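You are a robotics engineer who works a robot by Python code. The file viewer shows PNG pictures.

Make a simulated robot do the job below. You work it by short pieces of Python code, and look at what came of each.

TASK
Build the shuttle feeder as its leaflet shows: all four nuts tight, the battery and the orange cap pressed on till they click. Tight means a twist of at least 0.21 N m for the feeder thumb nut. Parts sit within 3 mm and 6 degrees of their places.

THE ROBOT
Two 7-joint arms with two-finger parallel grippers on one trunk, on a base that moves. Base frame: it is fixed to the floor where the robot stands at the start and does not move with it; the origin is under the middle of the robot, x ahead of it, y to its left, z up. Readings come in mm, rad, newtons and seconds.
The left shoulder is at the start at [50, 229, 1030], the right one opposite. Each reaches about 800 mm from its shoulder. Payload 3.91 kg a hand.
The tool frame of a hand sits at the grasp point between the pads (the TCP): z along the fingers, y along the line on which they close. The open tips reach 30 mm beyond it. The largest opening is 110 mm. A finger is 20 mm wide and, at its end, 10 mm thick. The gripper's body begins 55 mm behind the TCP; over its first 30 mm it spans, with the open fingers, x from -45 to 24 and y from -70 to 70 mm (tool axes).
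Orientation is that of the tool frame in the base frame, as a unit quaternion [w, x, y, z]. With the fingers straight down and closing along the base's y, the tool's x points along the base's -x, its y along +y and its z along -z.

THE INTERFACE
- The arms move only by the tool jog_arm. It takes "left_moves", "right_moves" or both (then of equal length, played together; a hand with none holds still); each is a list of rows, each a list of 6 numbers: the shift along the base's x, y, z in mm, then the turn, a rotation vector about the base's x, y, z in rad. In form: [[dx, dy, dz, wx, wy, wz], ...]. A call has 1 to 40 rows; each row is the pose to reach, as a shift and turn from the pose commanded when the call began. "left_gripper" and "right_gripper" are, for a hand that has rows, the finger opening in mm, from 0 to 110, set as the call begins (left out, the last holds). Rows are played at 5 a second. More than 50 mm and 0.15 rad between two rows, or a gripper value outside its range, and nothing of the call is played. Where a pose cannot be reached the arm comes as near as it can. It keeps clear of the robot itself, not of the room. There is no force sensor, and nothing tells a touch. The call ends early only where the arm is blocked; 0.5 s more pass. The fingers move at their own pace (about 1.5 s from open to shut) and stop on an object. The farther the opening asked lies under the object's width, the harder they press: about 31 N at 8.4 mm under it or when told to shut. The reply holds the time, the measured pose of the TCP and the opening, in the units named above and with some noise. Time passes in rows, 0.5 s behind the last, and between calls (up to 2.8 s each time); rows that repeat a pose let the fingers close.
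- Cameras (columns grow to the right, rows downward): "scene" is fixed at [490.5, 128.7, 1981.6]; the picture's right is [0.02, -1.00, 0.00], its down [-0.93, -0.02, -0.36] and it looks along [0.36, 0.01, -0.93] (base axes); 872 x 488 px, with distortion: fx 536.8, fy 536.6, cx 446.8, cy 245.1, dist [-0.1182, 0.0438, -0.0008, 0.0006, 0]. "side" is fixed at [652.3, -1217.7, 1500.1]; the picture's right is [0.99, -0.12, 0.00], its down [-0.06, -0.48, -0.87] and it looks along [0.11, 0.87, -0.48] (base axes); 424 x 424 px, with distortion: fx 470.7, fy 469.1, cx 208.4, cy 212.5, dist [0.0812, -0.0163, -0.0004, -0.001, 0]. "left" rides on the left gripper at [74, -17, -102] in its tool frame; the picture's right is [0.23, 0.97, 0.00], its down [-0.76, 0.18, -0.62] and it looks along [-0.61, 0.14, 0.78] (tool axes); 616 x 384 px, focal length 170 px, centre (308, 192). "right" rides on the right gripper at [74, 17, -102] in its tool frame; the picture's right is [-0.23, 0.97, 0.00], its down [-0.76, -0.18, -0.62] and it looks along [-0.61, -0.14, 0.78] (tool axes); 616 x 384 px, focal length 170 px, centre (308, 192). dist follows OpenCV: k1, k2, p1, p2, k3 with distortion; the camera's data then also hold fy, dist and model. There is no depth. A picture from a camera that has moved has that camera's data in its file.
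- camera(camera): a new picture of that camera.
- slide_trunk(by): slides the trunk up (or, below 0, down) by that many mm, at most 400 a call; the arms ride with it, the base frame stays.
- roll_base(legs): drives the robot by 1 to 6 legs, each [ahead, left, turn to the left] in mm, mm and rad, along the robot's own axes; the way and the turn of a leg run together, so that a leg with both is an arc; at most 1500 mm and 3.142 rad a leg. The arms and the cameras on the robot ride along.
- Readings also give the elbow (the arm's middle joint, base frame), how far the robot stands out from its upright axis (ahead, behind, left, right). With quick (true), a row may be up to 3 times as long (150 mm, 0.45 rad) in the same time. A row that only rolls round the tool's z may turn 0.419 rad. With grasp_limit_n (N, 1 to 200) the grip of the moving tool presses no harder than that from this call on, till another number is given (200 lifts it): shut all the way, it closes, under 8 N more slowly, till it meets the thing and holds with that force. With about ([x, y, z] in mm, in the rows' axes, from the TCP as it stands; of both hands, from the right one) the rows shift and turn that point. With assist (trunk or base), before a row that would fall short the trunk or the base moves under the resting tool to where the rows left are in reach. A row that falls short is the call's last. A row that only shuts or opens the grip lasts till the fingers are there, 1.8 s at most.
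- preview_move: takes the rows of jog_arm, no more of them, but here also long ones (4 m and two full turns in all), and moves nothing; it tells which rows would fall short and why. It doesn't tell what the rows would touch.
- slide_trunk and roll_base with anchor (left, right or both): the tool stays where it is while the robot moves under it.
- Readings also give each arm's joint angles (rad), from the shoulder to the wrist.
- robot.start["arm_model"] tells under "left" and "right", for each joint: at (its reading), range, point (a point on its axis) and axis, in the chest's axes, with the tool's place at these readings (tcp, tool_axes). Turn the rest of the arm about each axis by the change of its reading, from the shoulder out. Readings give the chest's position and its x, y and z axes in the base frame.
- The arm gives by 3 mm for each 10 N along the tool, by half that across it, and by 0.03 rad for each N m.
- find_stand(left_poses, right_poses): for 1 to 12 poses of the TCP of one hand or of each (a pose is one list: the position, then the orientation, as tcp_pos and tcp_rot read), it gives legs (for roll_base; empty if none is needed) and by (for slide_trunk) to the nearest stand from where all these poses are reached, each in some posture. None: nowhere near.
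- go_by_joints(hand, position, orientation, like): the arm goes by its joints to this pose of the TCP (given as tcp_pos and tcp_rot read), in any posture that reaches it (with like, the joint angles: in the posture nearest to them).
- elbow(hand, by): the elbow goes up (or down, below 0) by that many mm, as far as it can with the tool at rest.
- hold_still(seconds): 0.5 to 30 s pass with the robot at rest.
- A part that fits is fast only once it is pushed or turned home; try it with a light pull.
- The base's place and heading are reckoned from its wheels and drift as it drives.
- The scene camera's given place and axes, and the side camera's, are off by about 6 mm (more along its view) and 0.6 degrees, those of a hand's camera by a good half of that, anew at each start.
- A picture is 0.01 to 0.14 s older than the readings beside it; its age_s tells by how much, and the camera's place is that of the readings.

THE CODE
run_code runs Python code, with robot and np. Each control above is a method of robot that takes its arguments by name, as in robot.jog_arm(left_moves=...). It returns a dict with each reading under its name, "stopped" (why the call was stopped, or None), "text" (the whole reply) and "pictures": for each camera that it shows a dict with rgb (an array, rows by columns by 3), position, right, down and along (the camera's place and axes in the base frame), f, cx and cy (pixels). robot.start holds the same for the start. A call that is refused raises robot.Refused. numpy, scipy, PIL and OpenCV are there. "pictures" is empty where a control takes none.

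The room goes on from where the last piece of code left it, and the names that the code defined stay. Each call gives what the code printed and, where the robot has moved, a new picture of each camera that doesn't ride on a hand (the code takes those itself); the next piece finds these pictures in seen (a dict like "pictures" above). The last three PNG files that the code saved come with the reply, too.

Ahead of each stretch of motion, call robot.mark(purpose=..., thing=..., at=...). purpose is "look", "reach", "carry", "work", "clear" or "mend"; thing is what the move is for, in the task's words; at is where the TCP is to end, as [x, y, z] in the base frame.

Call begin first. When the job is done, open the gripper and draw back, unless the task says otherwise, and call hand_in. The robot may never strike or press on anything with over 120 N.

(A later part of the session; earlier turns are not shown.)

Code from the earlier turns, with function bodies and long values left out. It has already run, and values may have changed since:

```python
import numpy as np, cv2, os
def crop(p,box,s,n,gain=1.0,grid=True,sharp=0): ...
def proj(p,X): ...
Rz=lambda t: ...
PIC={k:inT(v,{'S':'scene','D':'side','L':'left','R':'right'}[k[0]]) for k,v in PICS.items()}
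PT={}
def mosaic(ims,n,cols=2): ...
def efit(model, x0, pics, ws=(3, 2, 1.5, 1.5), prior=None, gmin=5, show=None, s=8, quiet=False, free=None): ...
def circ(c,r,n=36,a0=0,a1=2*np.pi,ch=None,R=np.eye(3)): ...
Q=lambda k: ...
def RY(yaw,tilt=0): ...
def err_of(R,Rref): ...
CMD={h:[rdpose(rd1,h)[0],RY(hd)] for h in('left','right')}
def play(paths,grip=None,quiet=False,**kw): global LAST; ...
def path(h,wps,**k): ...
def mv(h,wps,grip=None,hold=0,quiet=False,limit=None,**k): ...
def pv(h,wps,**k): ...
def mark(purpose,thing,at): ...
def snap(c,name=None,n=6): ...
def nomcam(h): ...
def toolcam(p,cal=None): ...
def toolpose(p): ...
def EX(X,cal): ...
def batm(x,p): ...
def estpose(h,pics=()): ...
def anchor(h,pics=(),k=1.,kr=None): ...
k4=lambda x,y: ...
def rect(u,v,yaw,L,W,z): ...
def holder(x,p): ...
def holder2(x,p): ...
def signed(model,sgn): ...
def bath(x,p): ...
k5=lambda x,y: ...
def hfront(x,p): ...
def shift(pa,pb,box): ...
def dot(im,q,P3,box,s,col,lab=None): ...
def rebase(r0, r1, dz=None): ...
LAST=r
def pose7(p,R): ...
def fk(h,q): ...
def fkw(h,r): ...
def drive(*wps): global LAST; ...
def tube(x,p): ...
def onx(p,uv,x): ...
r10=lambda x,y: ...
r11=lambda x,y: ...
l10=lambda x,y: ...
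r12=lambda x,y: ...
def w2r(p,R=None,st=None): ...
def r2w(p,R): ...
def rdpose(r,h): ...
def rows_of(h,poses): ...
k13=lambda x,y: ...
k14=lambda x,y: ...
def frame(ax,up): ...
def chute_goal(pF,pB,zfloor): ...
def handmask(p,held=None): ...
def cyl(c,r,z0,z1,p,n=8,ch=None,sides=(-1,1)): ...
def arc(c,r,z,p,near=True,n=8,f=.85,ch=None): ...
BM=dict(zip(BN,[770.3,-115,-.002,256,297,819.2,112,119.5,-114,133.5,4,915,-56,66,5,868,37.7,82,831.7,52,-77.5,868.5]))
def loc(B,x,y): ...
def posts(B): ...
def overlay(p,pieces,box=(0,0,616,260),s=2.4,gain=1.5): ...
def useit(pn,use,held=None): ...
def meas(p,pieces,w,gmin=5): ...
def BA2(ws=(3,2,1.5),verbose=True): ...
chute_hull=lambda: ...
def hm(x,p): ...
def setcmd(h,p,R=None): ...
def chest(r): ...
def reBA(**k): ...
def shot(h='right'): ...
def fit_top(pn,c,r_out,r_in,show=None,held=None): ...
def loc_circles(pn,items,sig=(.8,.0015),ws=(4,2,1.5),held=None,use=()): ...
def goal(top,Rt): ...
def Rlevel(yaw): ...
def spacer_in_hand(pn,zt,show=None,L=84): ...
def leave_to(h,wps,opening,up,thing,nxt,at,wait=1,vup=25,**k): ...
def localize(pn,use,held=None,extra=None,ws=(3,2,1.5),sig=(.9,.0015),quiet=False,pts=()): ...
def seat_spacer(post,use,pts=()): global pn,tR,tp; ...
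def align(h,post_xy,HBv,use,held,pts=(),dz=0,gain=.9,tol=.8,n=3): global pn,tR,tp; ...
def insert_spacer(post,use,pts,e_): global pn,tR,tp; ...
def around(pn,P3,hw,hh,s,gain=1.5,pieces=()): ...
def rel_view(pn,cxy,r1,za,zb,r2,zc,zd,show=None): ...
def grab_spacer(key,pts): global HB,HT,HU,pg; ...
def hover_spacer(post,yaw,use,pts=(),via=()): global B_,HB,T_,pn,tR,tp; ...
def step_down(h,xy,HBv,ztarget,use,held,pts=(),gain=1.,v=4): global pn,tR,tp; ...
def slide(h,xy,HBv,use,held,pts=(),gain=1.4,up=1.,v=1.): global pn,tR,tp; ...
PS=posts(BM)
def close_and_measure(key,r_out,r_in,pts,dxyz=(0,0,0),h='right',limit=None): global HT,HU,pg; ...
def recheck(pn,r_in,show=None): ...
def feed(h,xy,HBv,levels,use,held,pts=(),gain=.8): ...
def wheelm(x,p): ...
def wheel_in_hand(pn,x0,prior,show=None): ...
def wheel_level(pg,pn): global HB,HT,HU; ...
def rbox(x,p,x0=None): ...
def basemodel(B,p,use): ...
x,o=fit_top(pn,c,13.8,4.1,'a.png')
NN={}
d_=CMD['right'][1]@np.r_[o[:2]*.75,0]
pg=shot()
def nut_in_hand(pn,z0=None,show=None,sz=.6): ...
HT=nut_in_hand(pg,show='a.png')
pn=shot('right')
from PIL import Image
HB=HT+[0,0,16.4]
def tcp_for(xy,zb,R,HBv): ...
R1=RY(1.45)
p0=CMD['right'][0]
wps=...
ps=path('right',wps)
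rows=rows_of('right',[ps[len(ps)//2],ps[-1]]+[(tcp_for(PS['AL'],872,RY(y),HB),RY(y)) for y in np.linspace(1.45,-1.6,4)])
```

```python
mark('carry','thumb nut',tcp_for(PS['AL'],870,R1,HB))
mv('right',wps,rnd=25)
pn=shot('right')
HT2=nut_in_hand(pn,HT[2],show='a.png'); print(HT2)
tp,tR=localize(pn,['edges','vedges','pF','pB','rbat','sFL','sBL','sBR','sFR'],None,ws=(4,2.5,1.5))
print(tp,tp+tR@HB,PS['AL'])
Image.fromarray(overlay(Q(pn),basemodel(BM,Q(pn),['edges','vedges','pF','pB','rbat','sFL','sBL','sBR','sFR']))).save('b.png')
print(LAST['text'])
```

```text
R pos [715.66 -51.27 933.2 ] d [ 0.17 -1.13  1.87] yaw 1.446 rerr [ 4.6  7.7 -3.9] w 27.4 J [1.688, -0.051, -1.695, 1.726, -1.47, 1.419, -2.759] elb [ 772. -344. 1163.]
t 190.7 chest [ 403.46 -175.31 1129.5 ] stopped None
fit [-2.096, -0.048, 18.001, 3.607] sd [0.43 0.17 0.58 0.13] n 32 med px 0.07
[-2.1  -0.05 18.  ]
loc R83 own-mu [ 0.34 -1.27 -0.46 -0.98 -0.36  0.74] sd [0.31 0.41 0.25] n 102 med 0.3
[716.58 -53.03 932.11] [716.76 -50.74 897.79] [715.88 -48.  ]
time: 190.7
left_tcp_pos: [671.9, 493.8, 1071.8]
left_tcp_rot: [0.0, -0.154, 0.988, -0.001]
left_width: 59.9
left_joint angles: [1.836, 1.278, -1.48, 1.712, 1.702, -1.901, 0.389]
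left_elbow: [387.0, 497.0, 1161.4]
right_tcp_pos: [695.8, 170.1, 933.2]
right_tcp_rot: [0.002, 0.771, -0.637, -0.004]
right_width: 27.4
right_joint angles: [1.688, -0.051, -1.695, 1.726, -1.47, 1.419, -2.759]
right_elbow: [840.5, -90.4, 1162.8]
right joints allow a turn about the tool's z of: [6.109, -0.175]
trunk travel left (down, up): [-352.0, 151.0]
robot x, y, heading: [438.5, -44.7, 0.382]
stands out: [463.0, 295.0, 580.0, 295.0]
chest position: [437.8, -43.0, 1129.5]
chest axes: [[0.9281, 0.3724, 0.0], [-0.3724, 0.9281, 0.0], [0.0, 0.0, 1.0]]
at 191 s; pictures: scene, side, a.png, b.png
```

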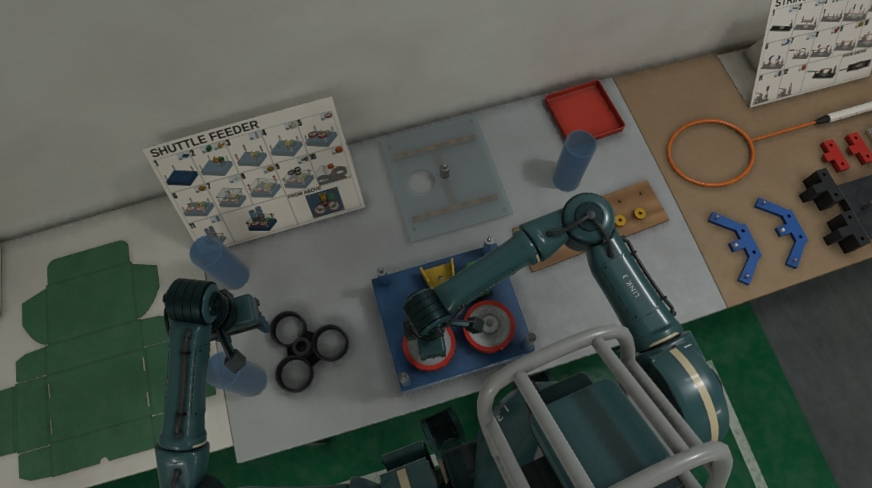

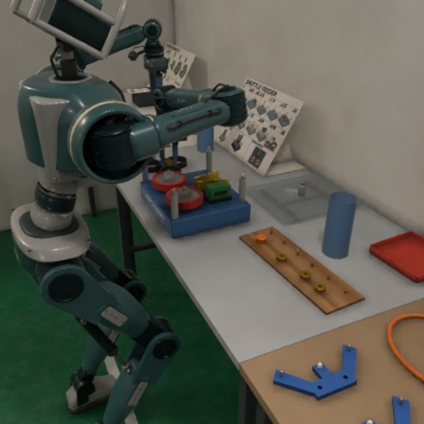

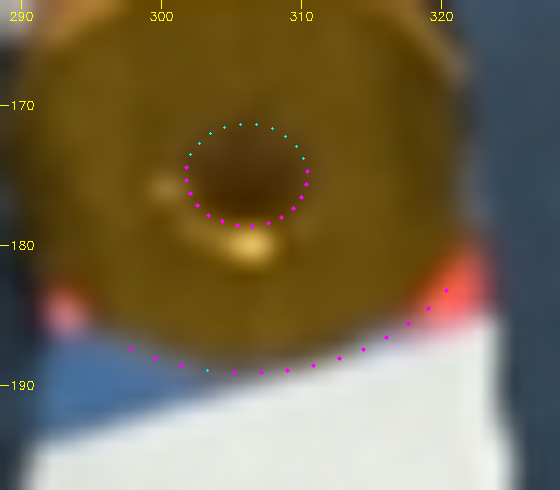

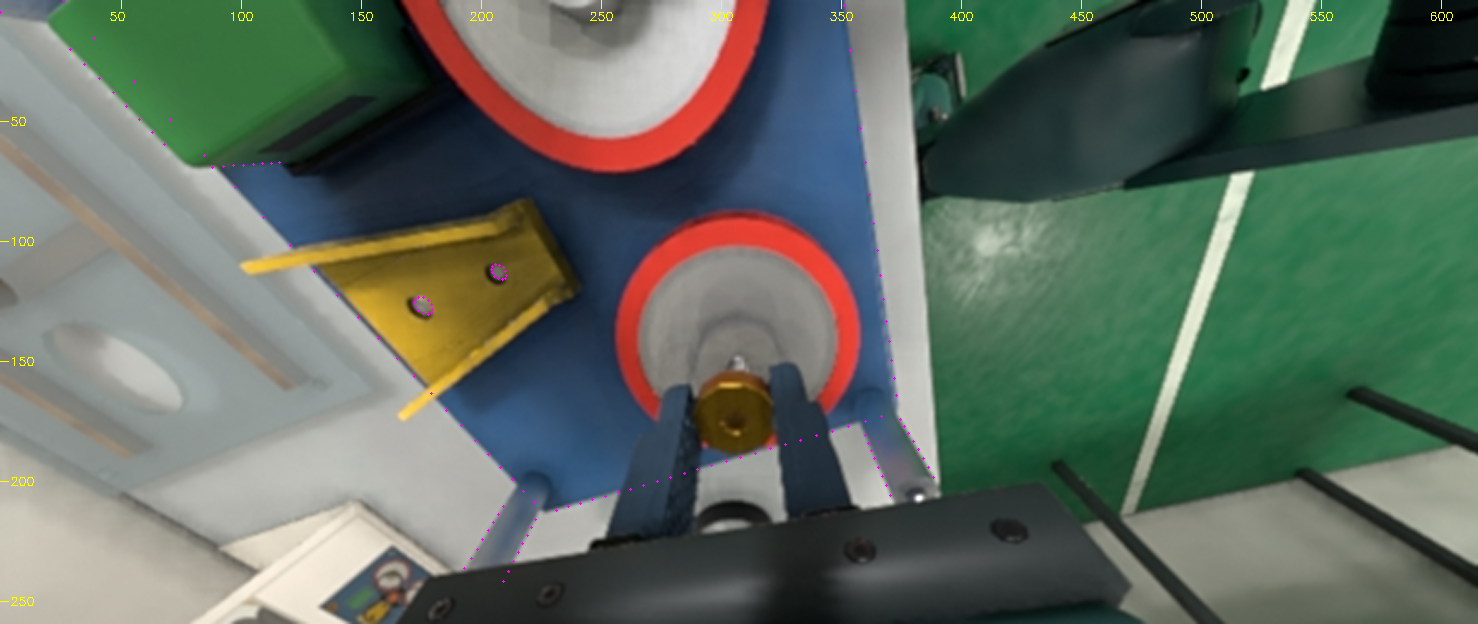

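```python
U=['edges','vedges','pF','pB','sFL','sBL','sBR','sFR']
def nutheld(HTv): 
    t=np.linspace(0,2*np.pi,12); return [HTv+[15.5*np.cos(a),15.5*np.sin(a),z] for a in t for z in (0,16.4)]
held=nutheld(HT)
def wheelfit(pn,k):
    q=Q(pn); q['mask']=handmask(PIC[pn],held)
    return efit(lambda x,p:[circ([x[0],x[1],x[2]],45.6,48)],[*PS[k],855],[q],ws=(3,2,1.5),prior=[3,3,.7])
wheelfit(pn,'AL')
bot=step_down('right',PS['AL'],HB,884,U,held,gain=.7,v=5)
wheelfit(pn,'AL')
Image.fromarray(around(pn,np.r_[PS['AL'],875],60,50,8)).save('a.png')
```

```text
fit [716.555, -48.435, 855.199] sd [0.09 0.11 0.45] n 28 med px 0.1
R pos [715.83 -48.48 916.2 ] d [ 0.95 -0.26 -1.34] yaw 1.446 rerr [ 4.6  7.7 -3.9] w 27.4 J [1.662, -0.063, -1.723, 1.712, -1.497, 1.398, -2.759] elb [ 776. -340. 1158.]
t 191.9 chest [ 403.46 -175.31 1129.5 ] stopped None
loc R84 own-mu [ 0.47 -1.86 -0.63  0.9  -2.27 -0.18] sd [0.47 0.39 0.32] n 79 med 0.24
bottom [717.12 -47.71 882.  ] [1.24 0.3 ] tcp-cmd [ 2.   -1.81 -1.22]
fit [716.388, -48.129, 854.4] sd [0.09 0.1  0.42] n 29 med px 0.13
at 192 s; pictures: scene, side, a.png
```

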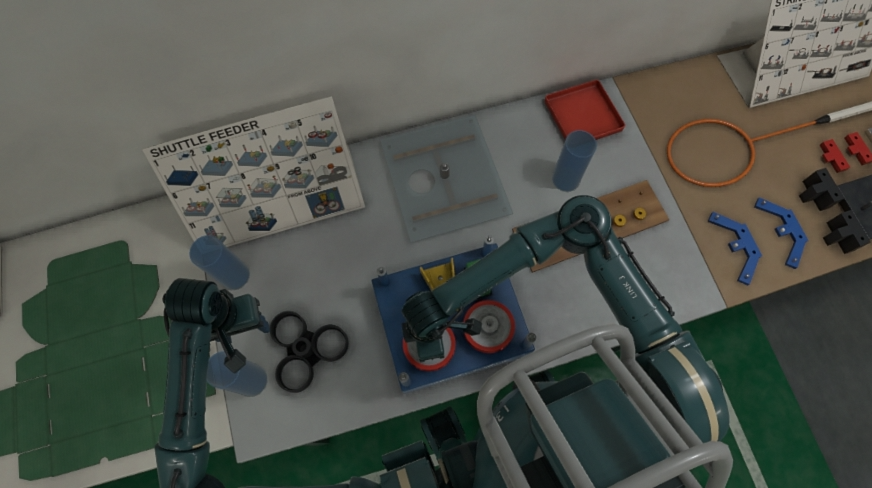

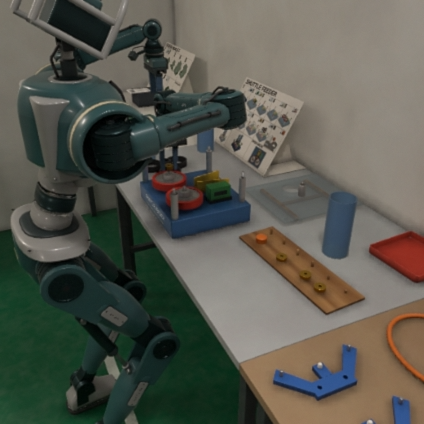

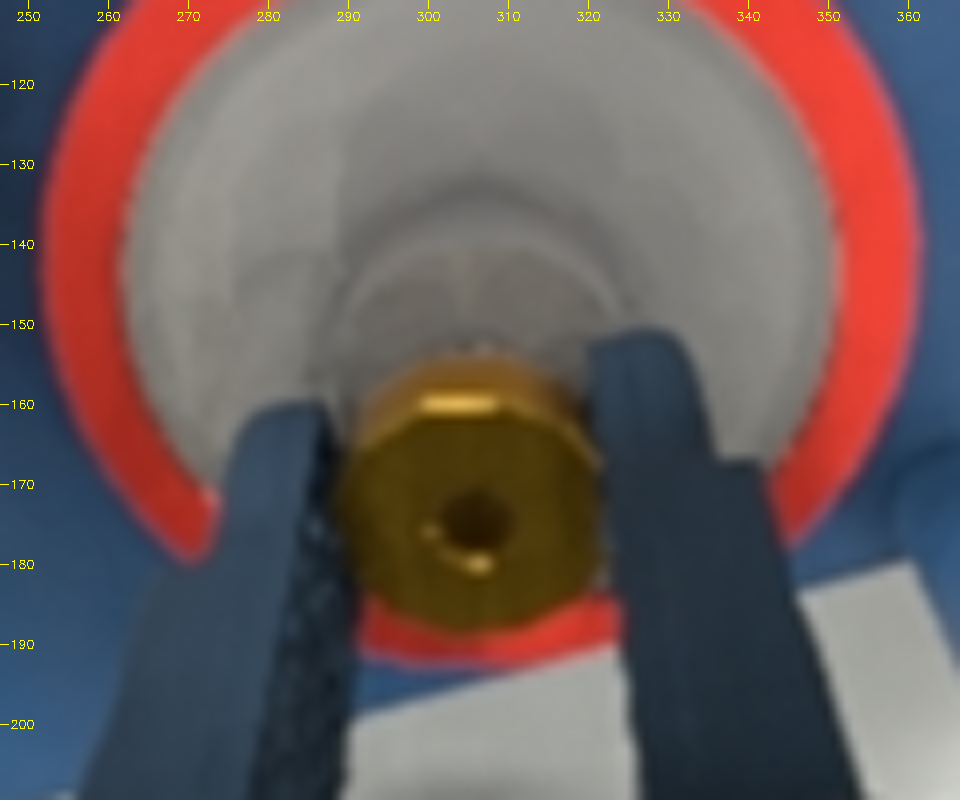

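```python
xy=PS['AL']+[.3,-.1]
ok,bot=feed('right',xy,HB,[875,870],U,held,gain=.6)
wheelfit(pn,'AL'); print(nut_in_hand(pn,HT[2]))
Image.fromarray(around(pn,np.r_[PS['AL'],875],60,50,8)).save('a.png')
```

```text
R pos [716.27 -48.1  909.2 ] d [ 1.96  0.36 -1.34] yaw 1.446 rerr [ 4.6  7.7 -3.9] w 27.4 J [1.649, -0.065, -1.737, 1.712, -1.511, 1.386, -2.756] elb [ 776. -341. 1151.]
t 193.0 chest [ 403.37 -175.28 1129.5 ] stopped None
loc R85 own-mu [-0.44 -2.21 -1.27  0.85 -1.89  0.  ] sd [0.44 0.38 0.31] n 73 med 0.23
bottom [716.17 -47.77 873.99] [-0.01  0.34] tcp-cmd [ 1.64 -1.62 -2.23]
R pos [714.97 -47.89 908.3 ] d [0.65 0.77 1.75] yaw 1.446 rerr [ 7.4  7.1 -3.9] w 27.4 J [1.646, -0.066, -1.738, 1.712, -1.515, 1.382, -2.754] elb [ 772. -338. 1152.]
t 193.7 chest [ 403.12 -175.41 1129.6 ] stopped None
loc R86 own-mu [-0.45 -2.21 -0.99  0.36 -2.5   0.31] sd [0.47 0.35 0.32] n 72 med 0.2
bottom [715.74 -47.78 872.61] [-0.44  0.32] tcp-cmd [ 1.16 -1.52  0.37]
blocked at 872.6130248806198
fit [716.457, -48.137, 854.447] sd [0.09 0.09 0.41] n 27 med px 0.08
fit [-4.175, -0.518, 21.607, 3.738] sd [0.79 0.2  1.14 0.08] n 38 med px 0.11
[-4.18 -0.52 21.61]
at 194 s; pictures: scene, side, a.png
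```

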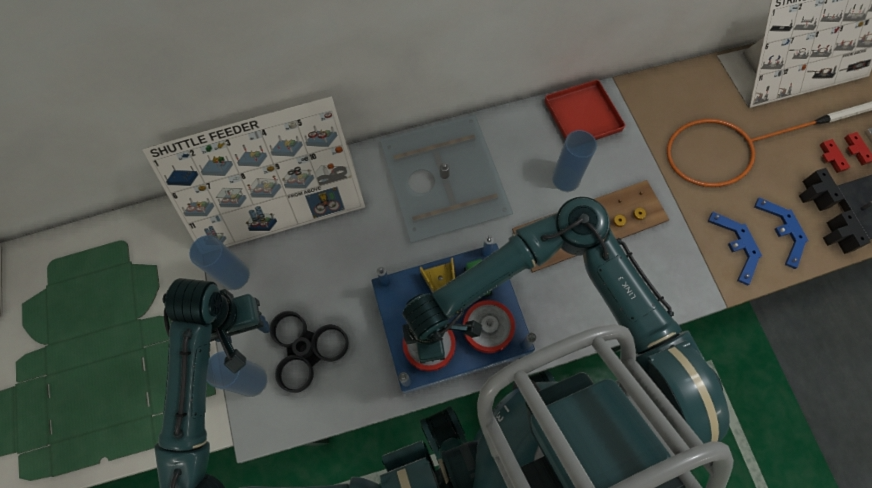

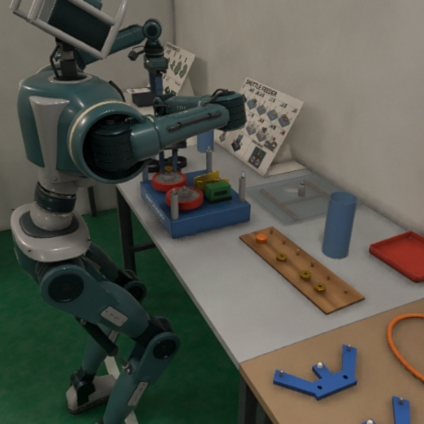

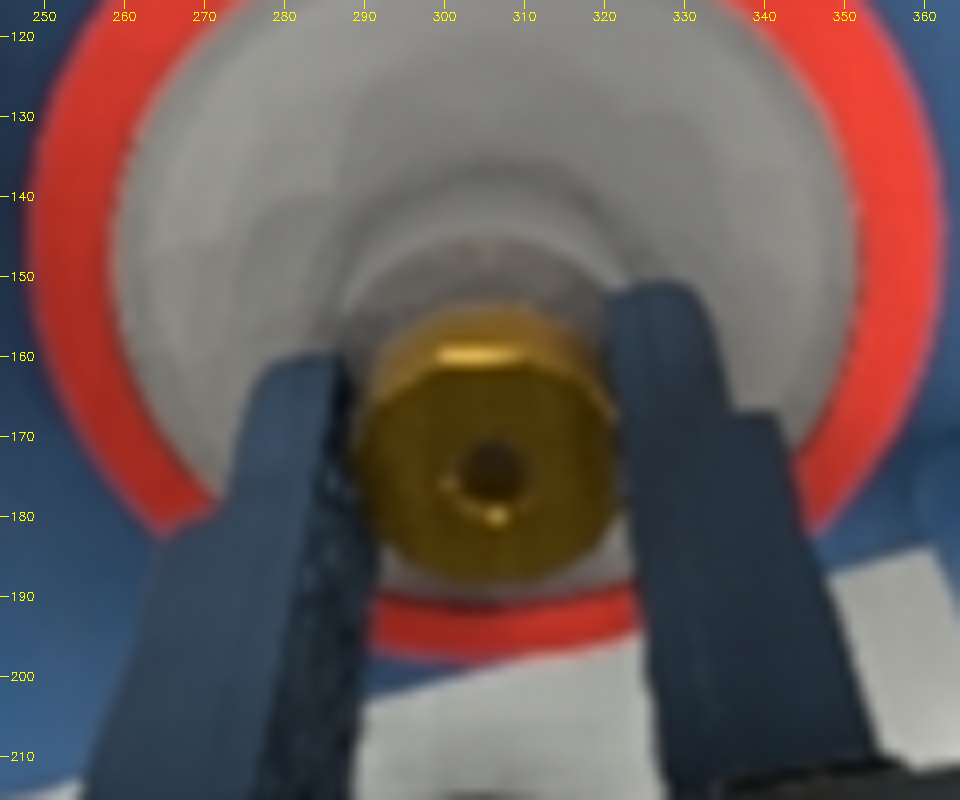

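```python
def screw_path(h,dyaw,dz,HBv,step=.14,dxy=(0,0)):
    p0,R0_=CMD[h]; c=p0+R0_@HBv; n=int(np.ceil(abs(dyaw)/step)); o=[]
    for i in range(1,n+1):
        f=i/n; R=Rz(dyaw*f)@R0_; o.append((c+np.r_[np.array(dxy)*f,dz*f]-R@HBv,R))
    return o
def screw(h,dyaw,dz,HBv,step=.3,dxy=(0,0),**kw):
    try: return play({h:screw_path(h,dyaw,dz,HBv,step,dxy)},**kw)
    except robot.Refused as e:
        print('refused',e); return play({h:screw_path(h,dyaw,dz,HBv,.145,dxy)},**kw)
def look_nut(h,k,HBv,xy=None):
    global pn,tp,tR
    pn=shot(h); tp,tR=localize(pn,U,held,ws=(3,2,1.2)); bot=tp+tR@HBv
    cb=CMD[h][0]+CMD[h][1]@HBv; rp,rR=rdpose(LAST,h)
    print('bottom',bot,bot[:2]-PS[k],'cmd bottom',cb,'rd bottom',rp+rR@HBv,'yaw lag',err_of(rR,CMD[h][1])[2]*1e3,'vis',err_of(tR,CMD[h][1])[2]*1e3)
    return bot
mark('work','thumb nut',CMD['right'][0]-[0,0,3])
screw('right',-2.4,-1.2,HB)
look_nut('right','AL',HB)
mosaic([around(pn,np.r_[PS['AL'],875],60,50,7),overlay(Q(pn),basemodel(BM,Q(pn),U),s=1.8)],'a.png',1)
```

```text
R pos [713.86 -46.16 908.2 ] d [ 0.31 -1.47  2.85] yaw -0.949 rerr [-2.4 -3.2  0.9] w 27.4 J [1.696, -0.091, -1.78, 1.702, -1.473, 1.34, -0.36] elb [ 770. -335. 1165.]
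t 195.7 chest [ 402.25 -176.81 1130.8 ] stopped None
loc R87 own-mu [-0.36 -1.16 -0.21  4.58  3.15 19.03] sd [0.5 0.3 0.4] n 77 med 0.2
bottom [716.41 -48.08 872.83] [ 0.53 -0.08] cmd bottom [714.71 -46.53 871.02] rd bottom [715.13 -48.08 873.88] yaw lag 0.8502245921481707 vis 21.354252241981186
at 196 s; pictures: scene, side, a.png
```

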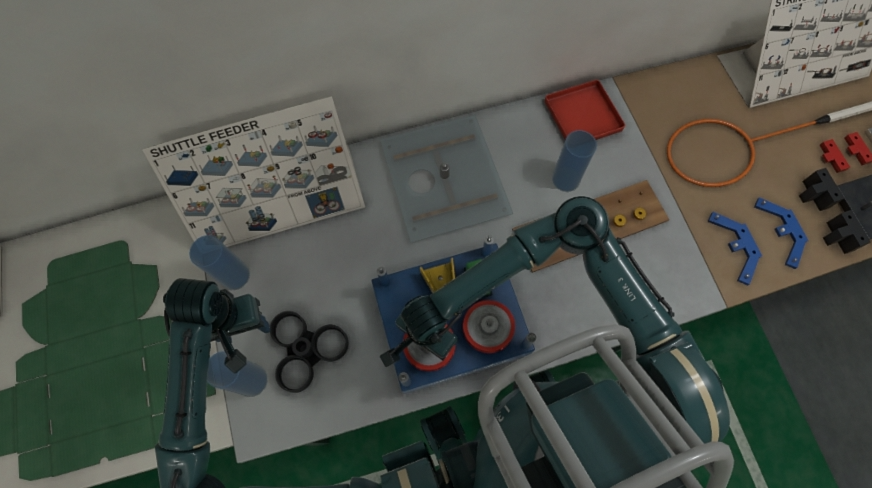

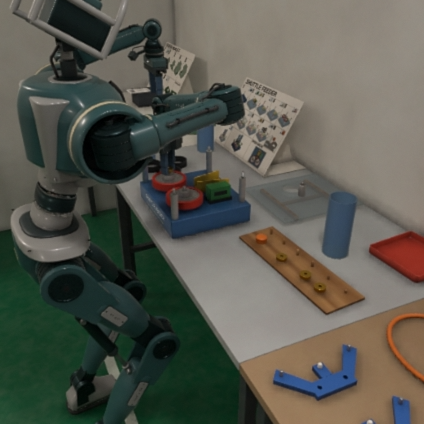

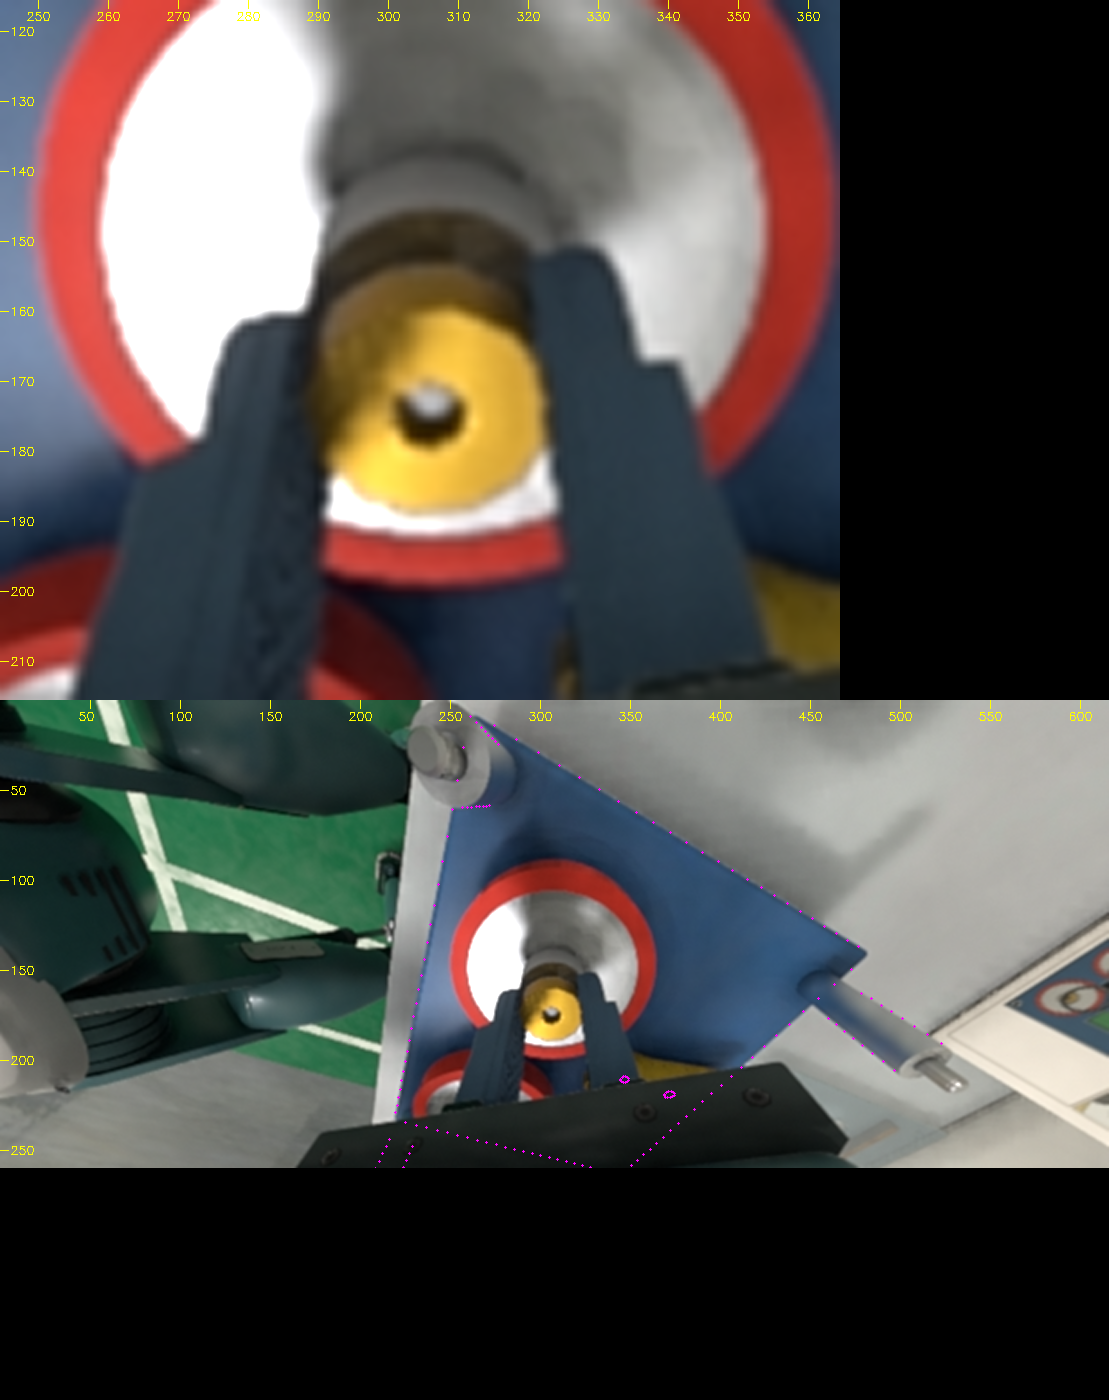

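```python
snap('scene','sB')
def basefit(pics,use=('edges',),show=None,prior=(6,6,.04),ws=(3,2,1.5)):
    def m(x,p):
        B=dict(BM); B['u'],B['v'],B['yaw']=x[0],x[1],x[2]; return basemodel(B,p,list(use))
    return efit(m,[BM['u'],BM['v'],BM['yaw']],pics,ws=ws,prior=list(prior),show=show)
basefit([Q('sA')],('edges','sFL','sBL','sBR','sFR'),show='a.png'); basefit([Q('sB')],('edges','sFL','sBL','sBR','sFR'),show='b.png')
q=Q('sA'); c=proj(q,np.r_[BM['u'],BM['v'],BM['z']])[0].astype(int); box=(c[0]-100,c[1]-100,c[0]+100,c[1]+90)
a=PIC['sA']['f32'].mean(2); b=PIC['sB']['f32'].mean(2)
d=np.clip(128+(b-a)*3,0,255)[box[1]:box[3],box[0]:box[2]].astype(np.uint8)
Image.fromarray(cv2.resize(d,None,fx=5,fy=5,interpolation=cv2.INTER_CUBIC)).save('c.png')
print(LAST['text'])
```

```text
fit [770.918, -113.383, -0.004] sd [0.16 0.12 0.  ] n 129 med px 0.19
fit [770.918, -113.372, -0.004] sd [0.16 0.12 0.  ] n 121 med px 0.2
time: 195.7
left_tcp_pos: [671.3, 493.1, 1071.0]
left_tcp_rot: [0.0, -0.154, 0.988, 0.0]
left_width: 59.9
left_joint angles: [1.836, 1.278, -1.48, 1.712, 1.703, -1.901, 0.389]
left_elbow: [389.5, 496.6, 1159.8]
right_tcp_pos: [692.5, 174.4, 908.2]
right_tcp_rot: [0.002, 0.312, 0.95, 0.0]
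right_width: 27.4
right_joint angles: [1.696, -0.091, -1.78, 1.702, -1.473, 1.34, -0.36]
right_elbow: [835.6, -82.1, 1164.9]
right joints allow a turn about the tool's z of: [3.491, -2.618]
trunk travel left (down, up): [-352.0, 151.0]
robot x, y, heading: [438.5, -44.8, 0.382]
stands out: [462.0, 295.0, 579.0, 295.0]
chest position: [437.1, -44.8, 1130.8]
chest axes: [[0.9281, 0.3724, 0.0006], [-0.3724, 0.9281, 0.0007], [-0.0003, -0.0009, 1.0]]
at 196 s; pictures: a.png, b.png, c.png
```

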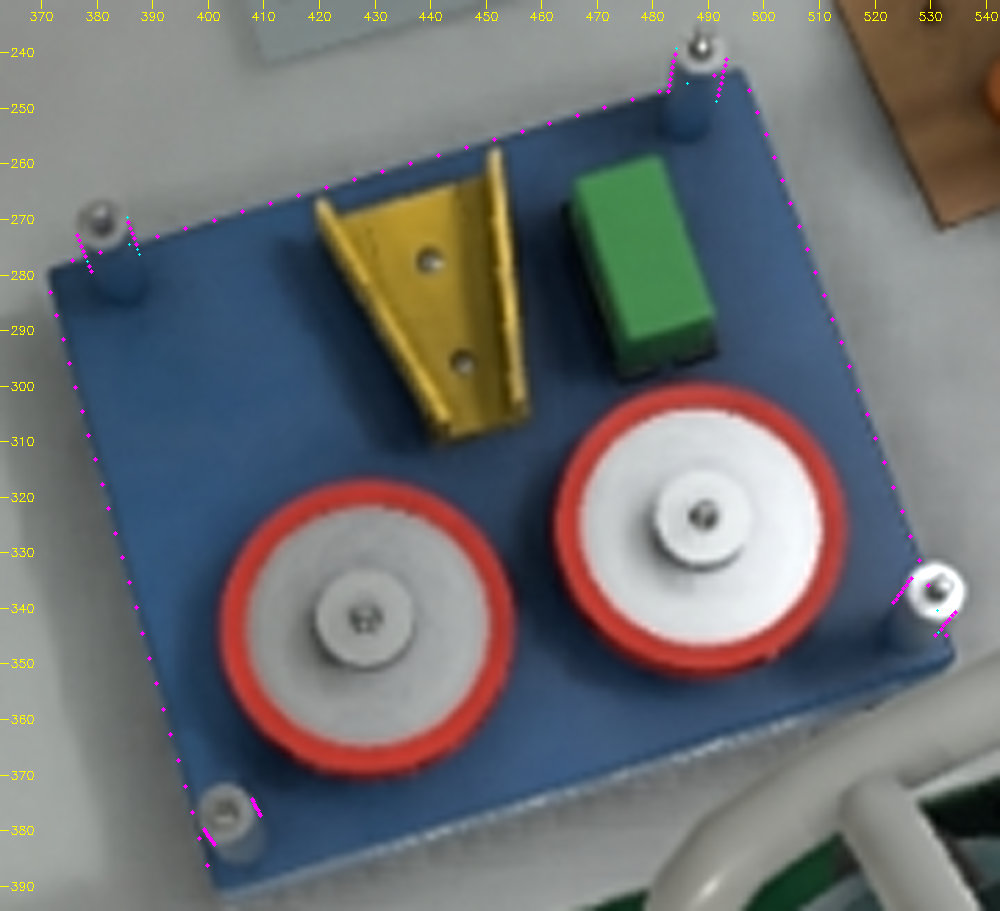

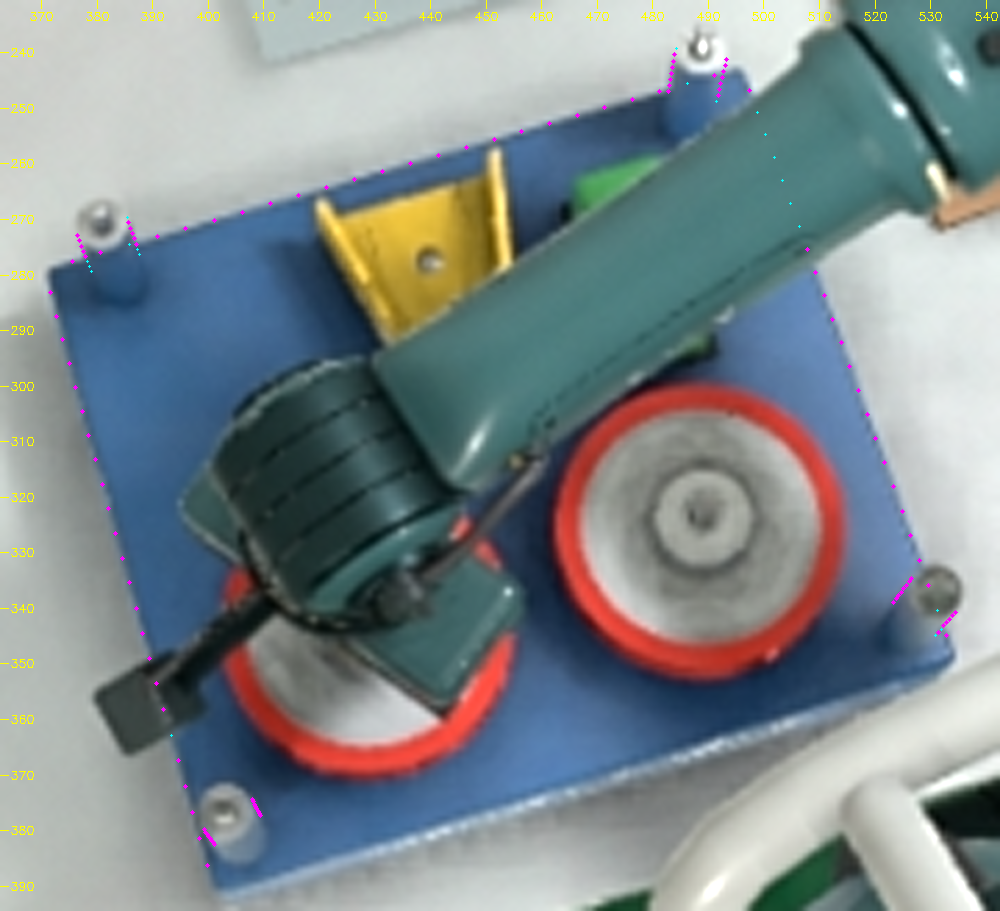

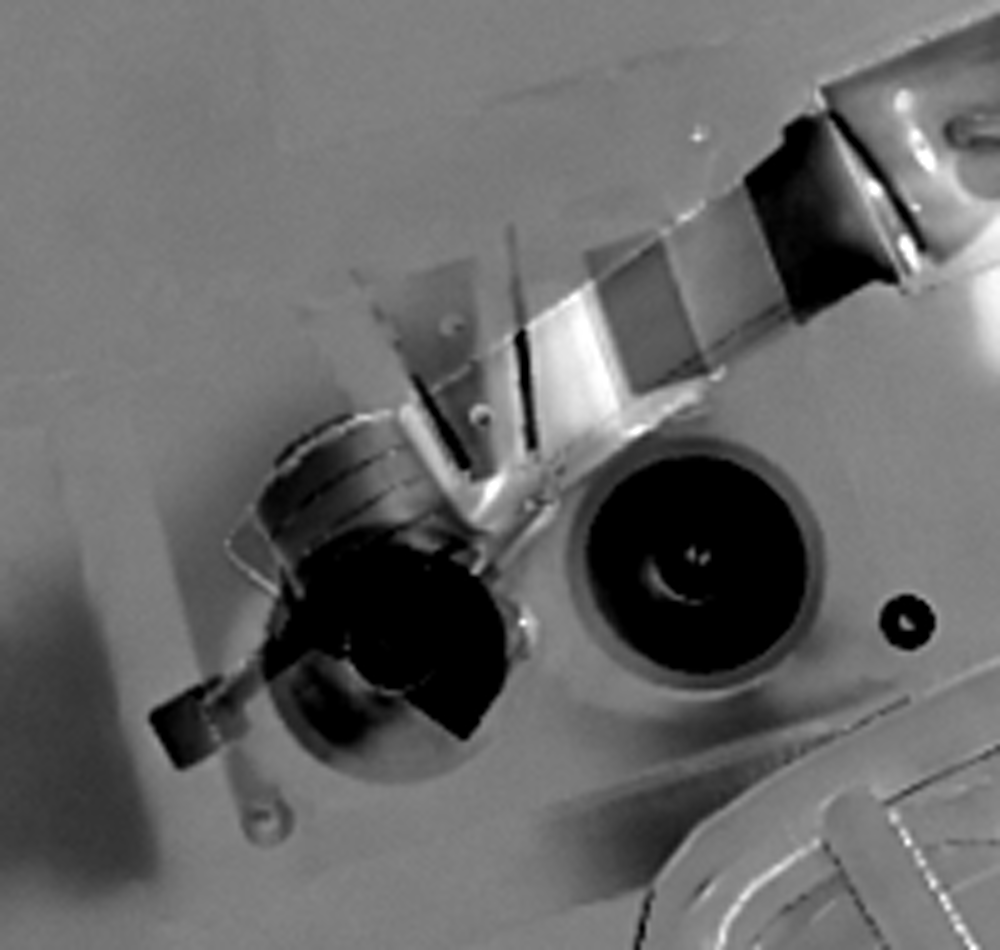

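```python
r=robot.camera(camera='right'); print(r['text']); print({k:v for k,v in r['pictures']['right'].items() if k!='rgb'})
look_nut('right','AL',HB)
mosaic([around(k,np.r_[PS['AL'],875],35,30,10,1.) for k in ['R85','R86','R87',pn]],'a.png',2)
```

```text
taken
{'position': array([ 644.3,  232.5, 1008.9]), 'right': array([0.76, 0.65, 0.  ]), 'down': array([ 0.51, -0.59,  0.63]), 'along': array([ 0.41, -0.47, -0.78]), 'f': 170.2, 'cx': 308.0, 'cy': 192.0, 'age_s': 0.119}
loc R88 own-mu [-0.89 -1.57 -0.35  6.36  1.45 19.93] sd [0.37 0.26 0.38] n 81 med 0.24
bottom [716.17 -48.23 872.62] [ 0.29 -0.22] cmd bottom [714.71 -46.53 871.02] rd bottom [715.13 -48.08 873.88] yaw lag 0.8502245921481707 vis 22.247550181207217
at 196 s; pictures: a.png
```

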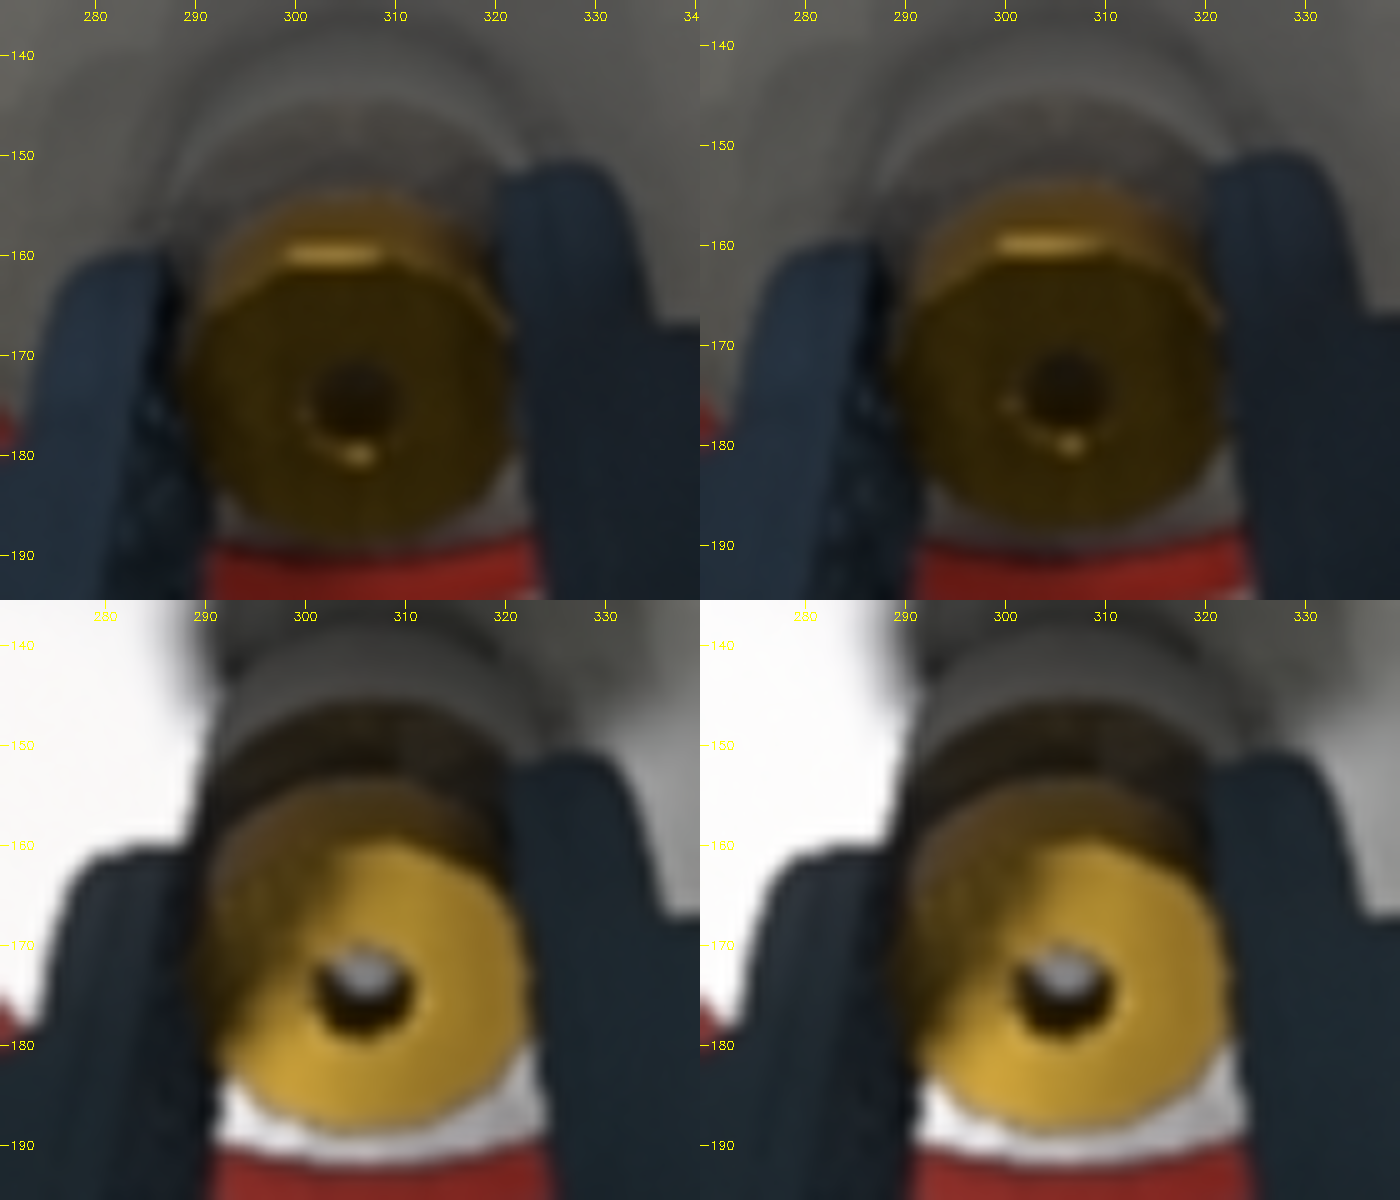

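```python
ims=[]
for k in ['R84','R86','R88']:
    q=Q(k); t_,R_=toolpose(PIC[k]); top=t_+R_@HT
    pcs=[circ(top,14.8,24),circ(top-[0,0,16.4],14.8,24),circ(np.r_[PS['AL']+[.4,-.1],869],18,30),circ(np.r_[PS['AL']+[.4,-.1],855],18,30)]
    ims.append(around(k,np.r_[PS['AL'],875],35,35,10,1.6,pcs))
snap('side','dB',12)
q=Q('dB'); q.pop('mask',None)
ims.append(around('dB',np.r_[PS['AL'],875],25,25,14,1.6,[circ(np.r_[PS['AL'],869],18,16),circ(np.r_[PS['AR'],869],18,16)]))
mosaic(ims,'a.png',2)
```

```text
at 196 s; pictures: a.png
```

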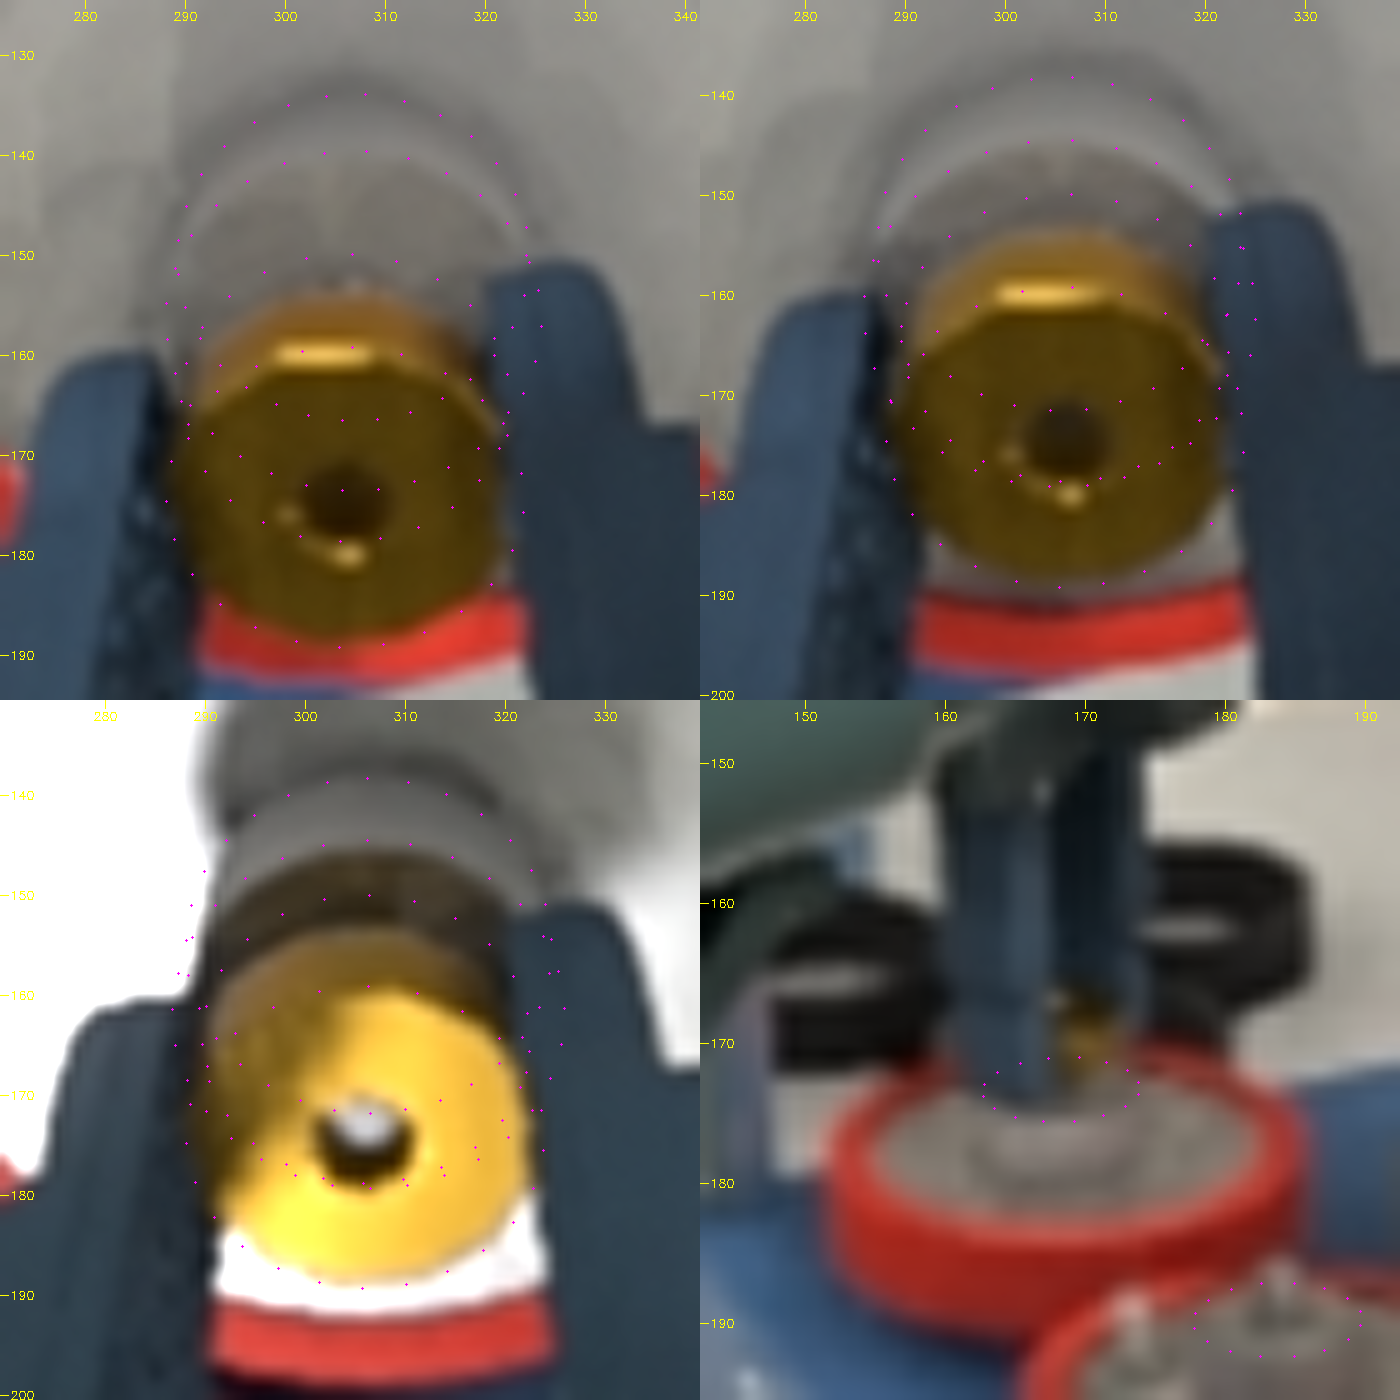

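```python
def screw_path(h,dyaw,dz,HBv,step=.14,dxy=(0,0),ease_in=False):
    p0,R0_=CMD[h]; c=p0+R0_@HBv; n=max(1,int(np.ceil(abs(dyaw)/step-.5))); st=np.r_[np.ones(n),.5,.12]; fs=np.cumsum(st)/st.sum(); o=[]
    for f in fs:
        R=Rz(dyaw*f)@R0_; o.append((c+np.r_[np.array(dxy)*f,dz*f]-R@HBv,R))
    return o
SL=[]
def lagof(h): return err_of(rdpose(LAST,h)[1],CMD[h][1])[2]*1e3
screw('right',-1.5,-.8,HB,dxy=(.3,-.5))
look_nut('right','AL',HB); SL.append(pn)
mosaic([around(k,np.r_[PS['AL'],875],35,35,10,1.2) for k in ['R88',pn]],'a.png',2)
```

```text
R pos [714.99 -45.26 907.2 ] d [-1.77  0.48  2.65] yaw -2.441 rerr [-3.1  5.5  8.9] w 27.4 J [1.737, -0.099, -1.824, 1.695, -1.428, 1.288, 1.119] elb [ 770. -331. 1178.]
t 197.4 chest [ 403.54 -176.7  1131.9 ] stopped None
loc R89 own-mu [-0.69  1.05 -1.02 -0.5   0.41 14.83] sd [0.33 0.28 0.27] n 60 med 0.17
bottom [713.7  -47.58 871.97] [-2.18  0.43] cmd bottom [715.01 -47.03 870.22] rd bottom [713.06 -46.67 872.88] yaw lag 8.87756376023085 vis 23.99857740530845
at 197 s; pictures: scene, side, a.png
```

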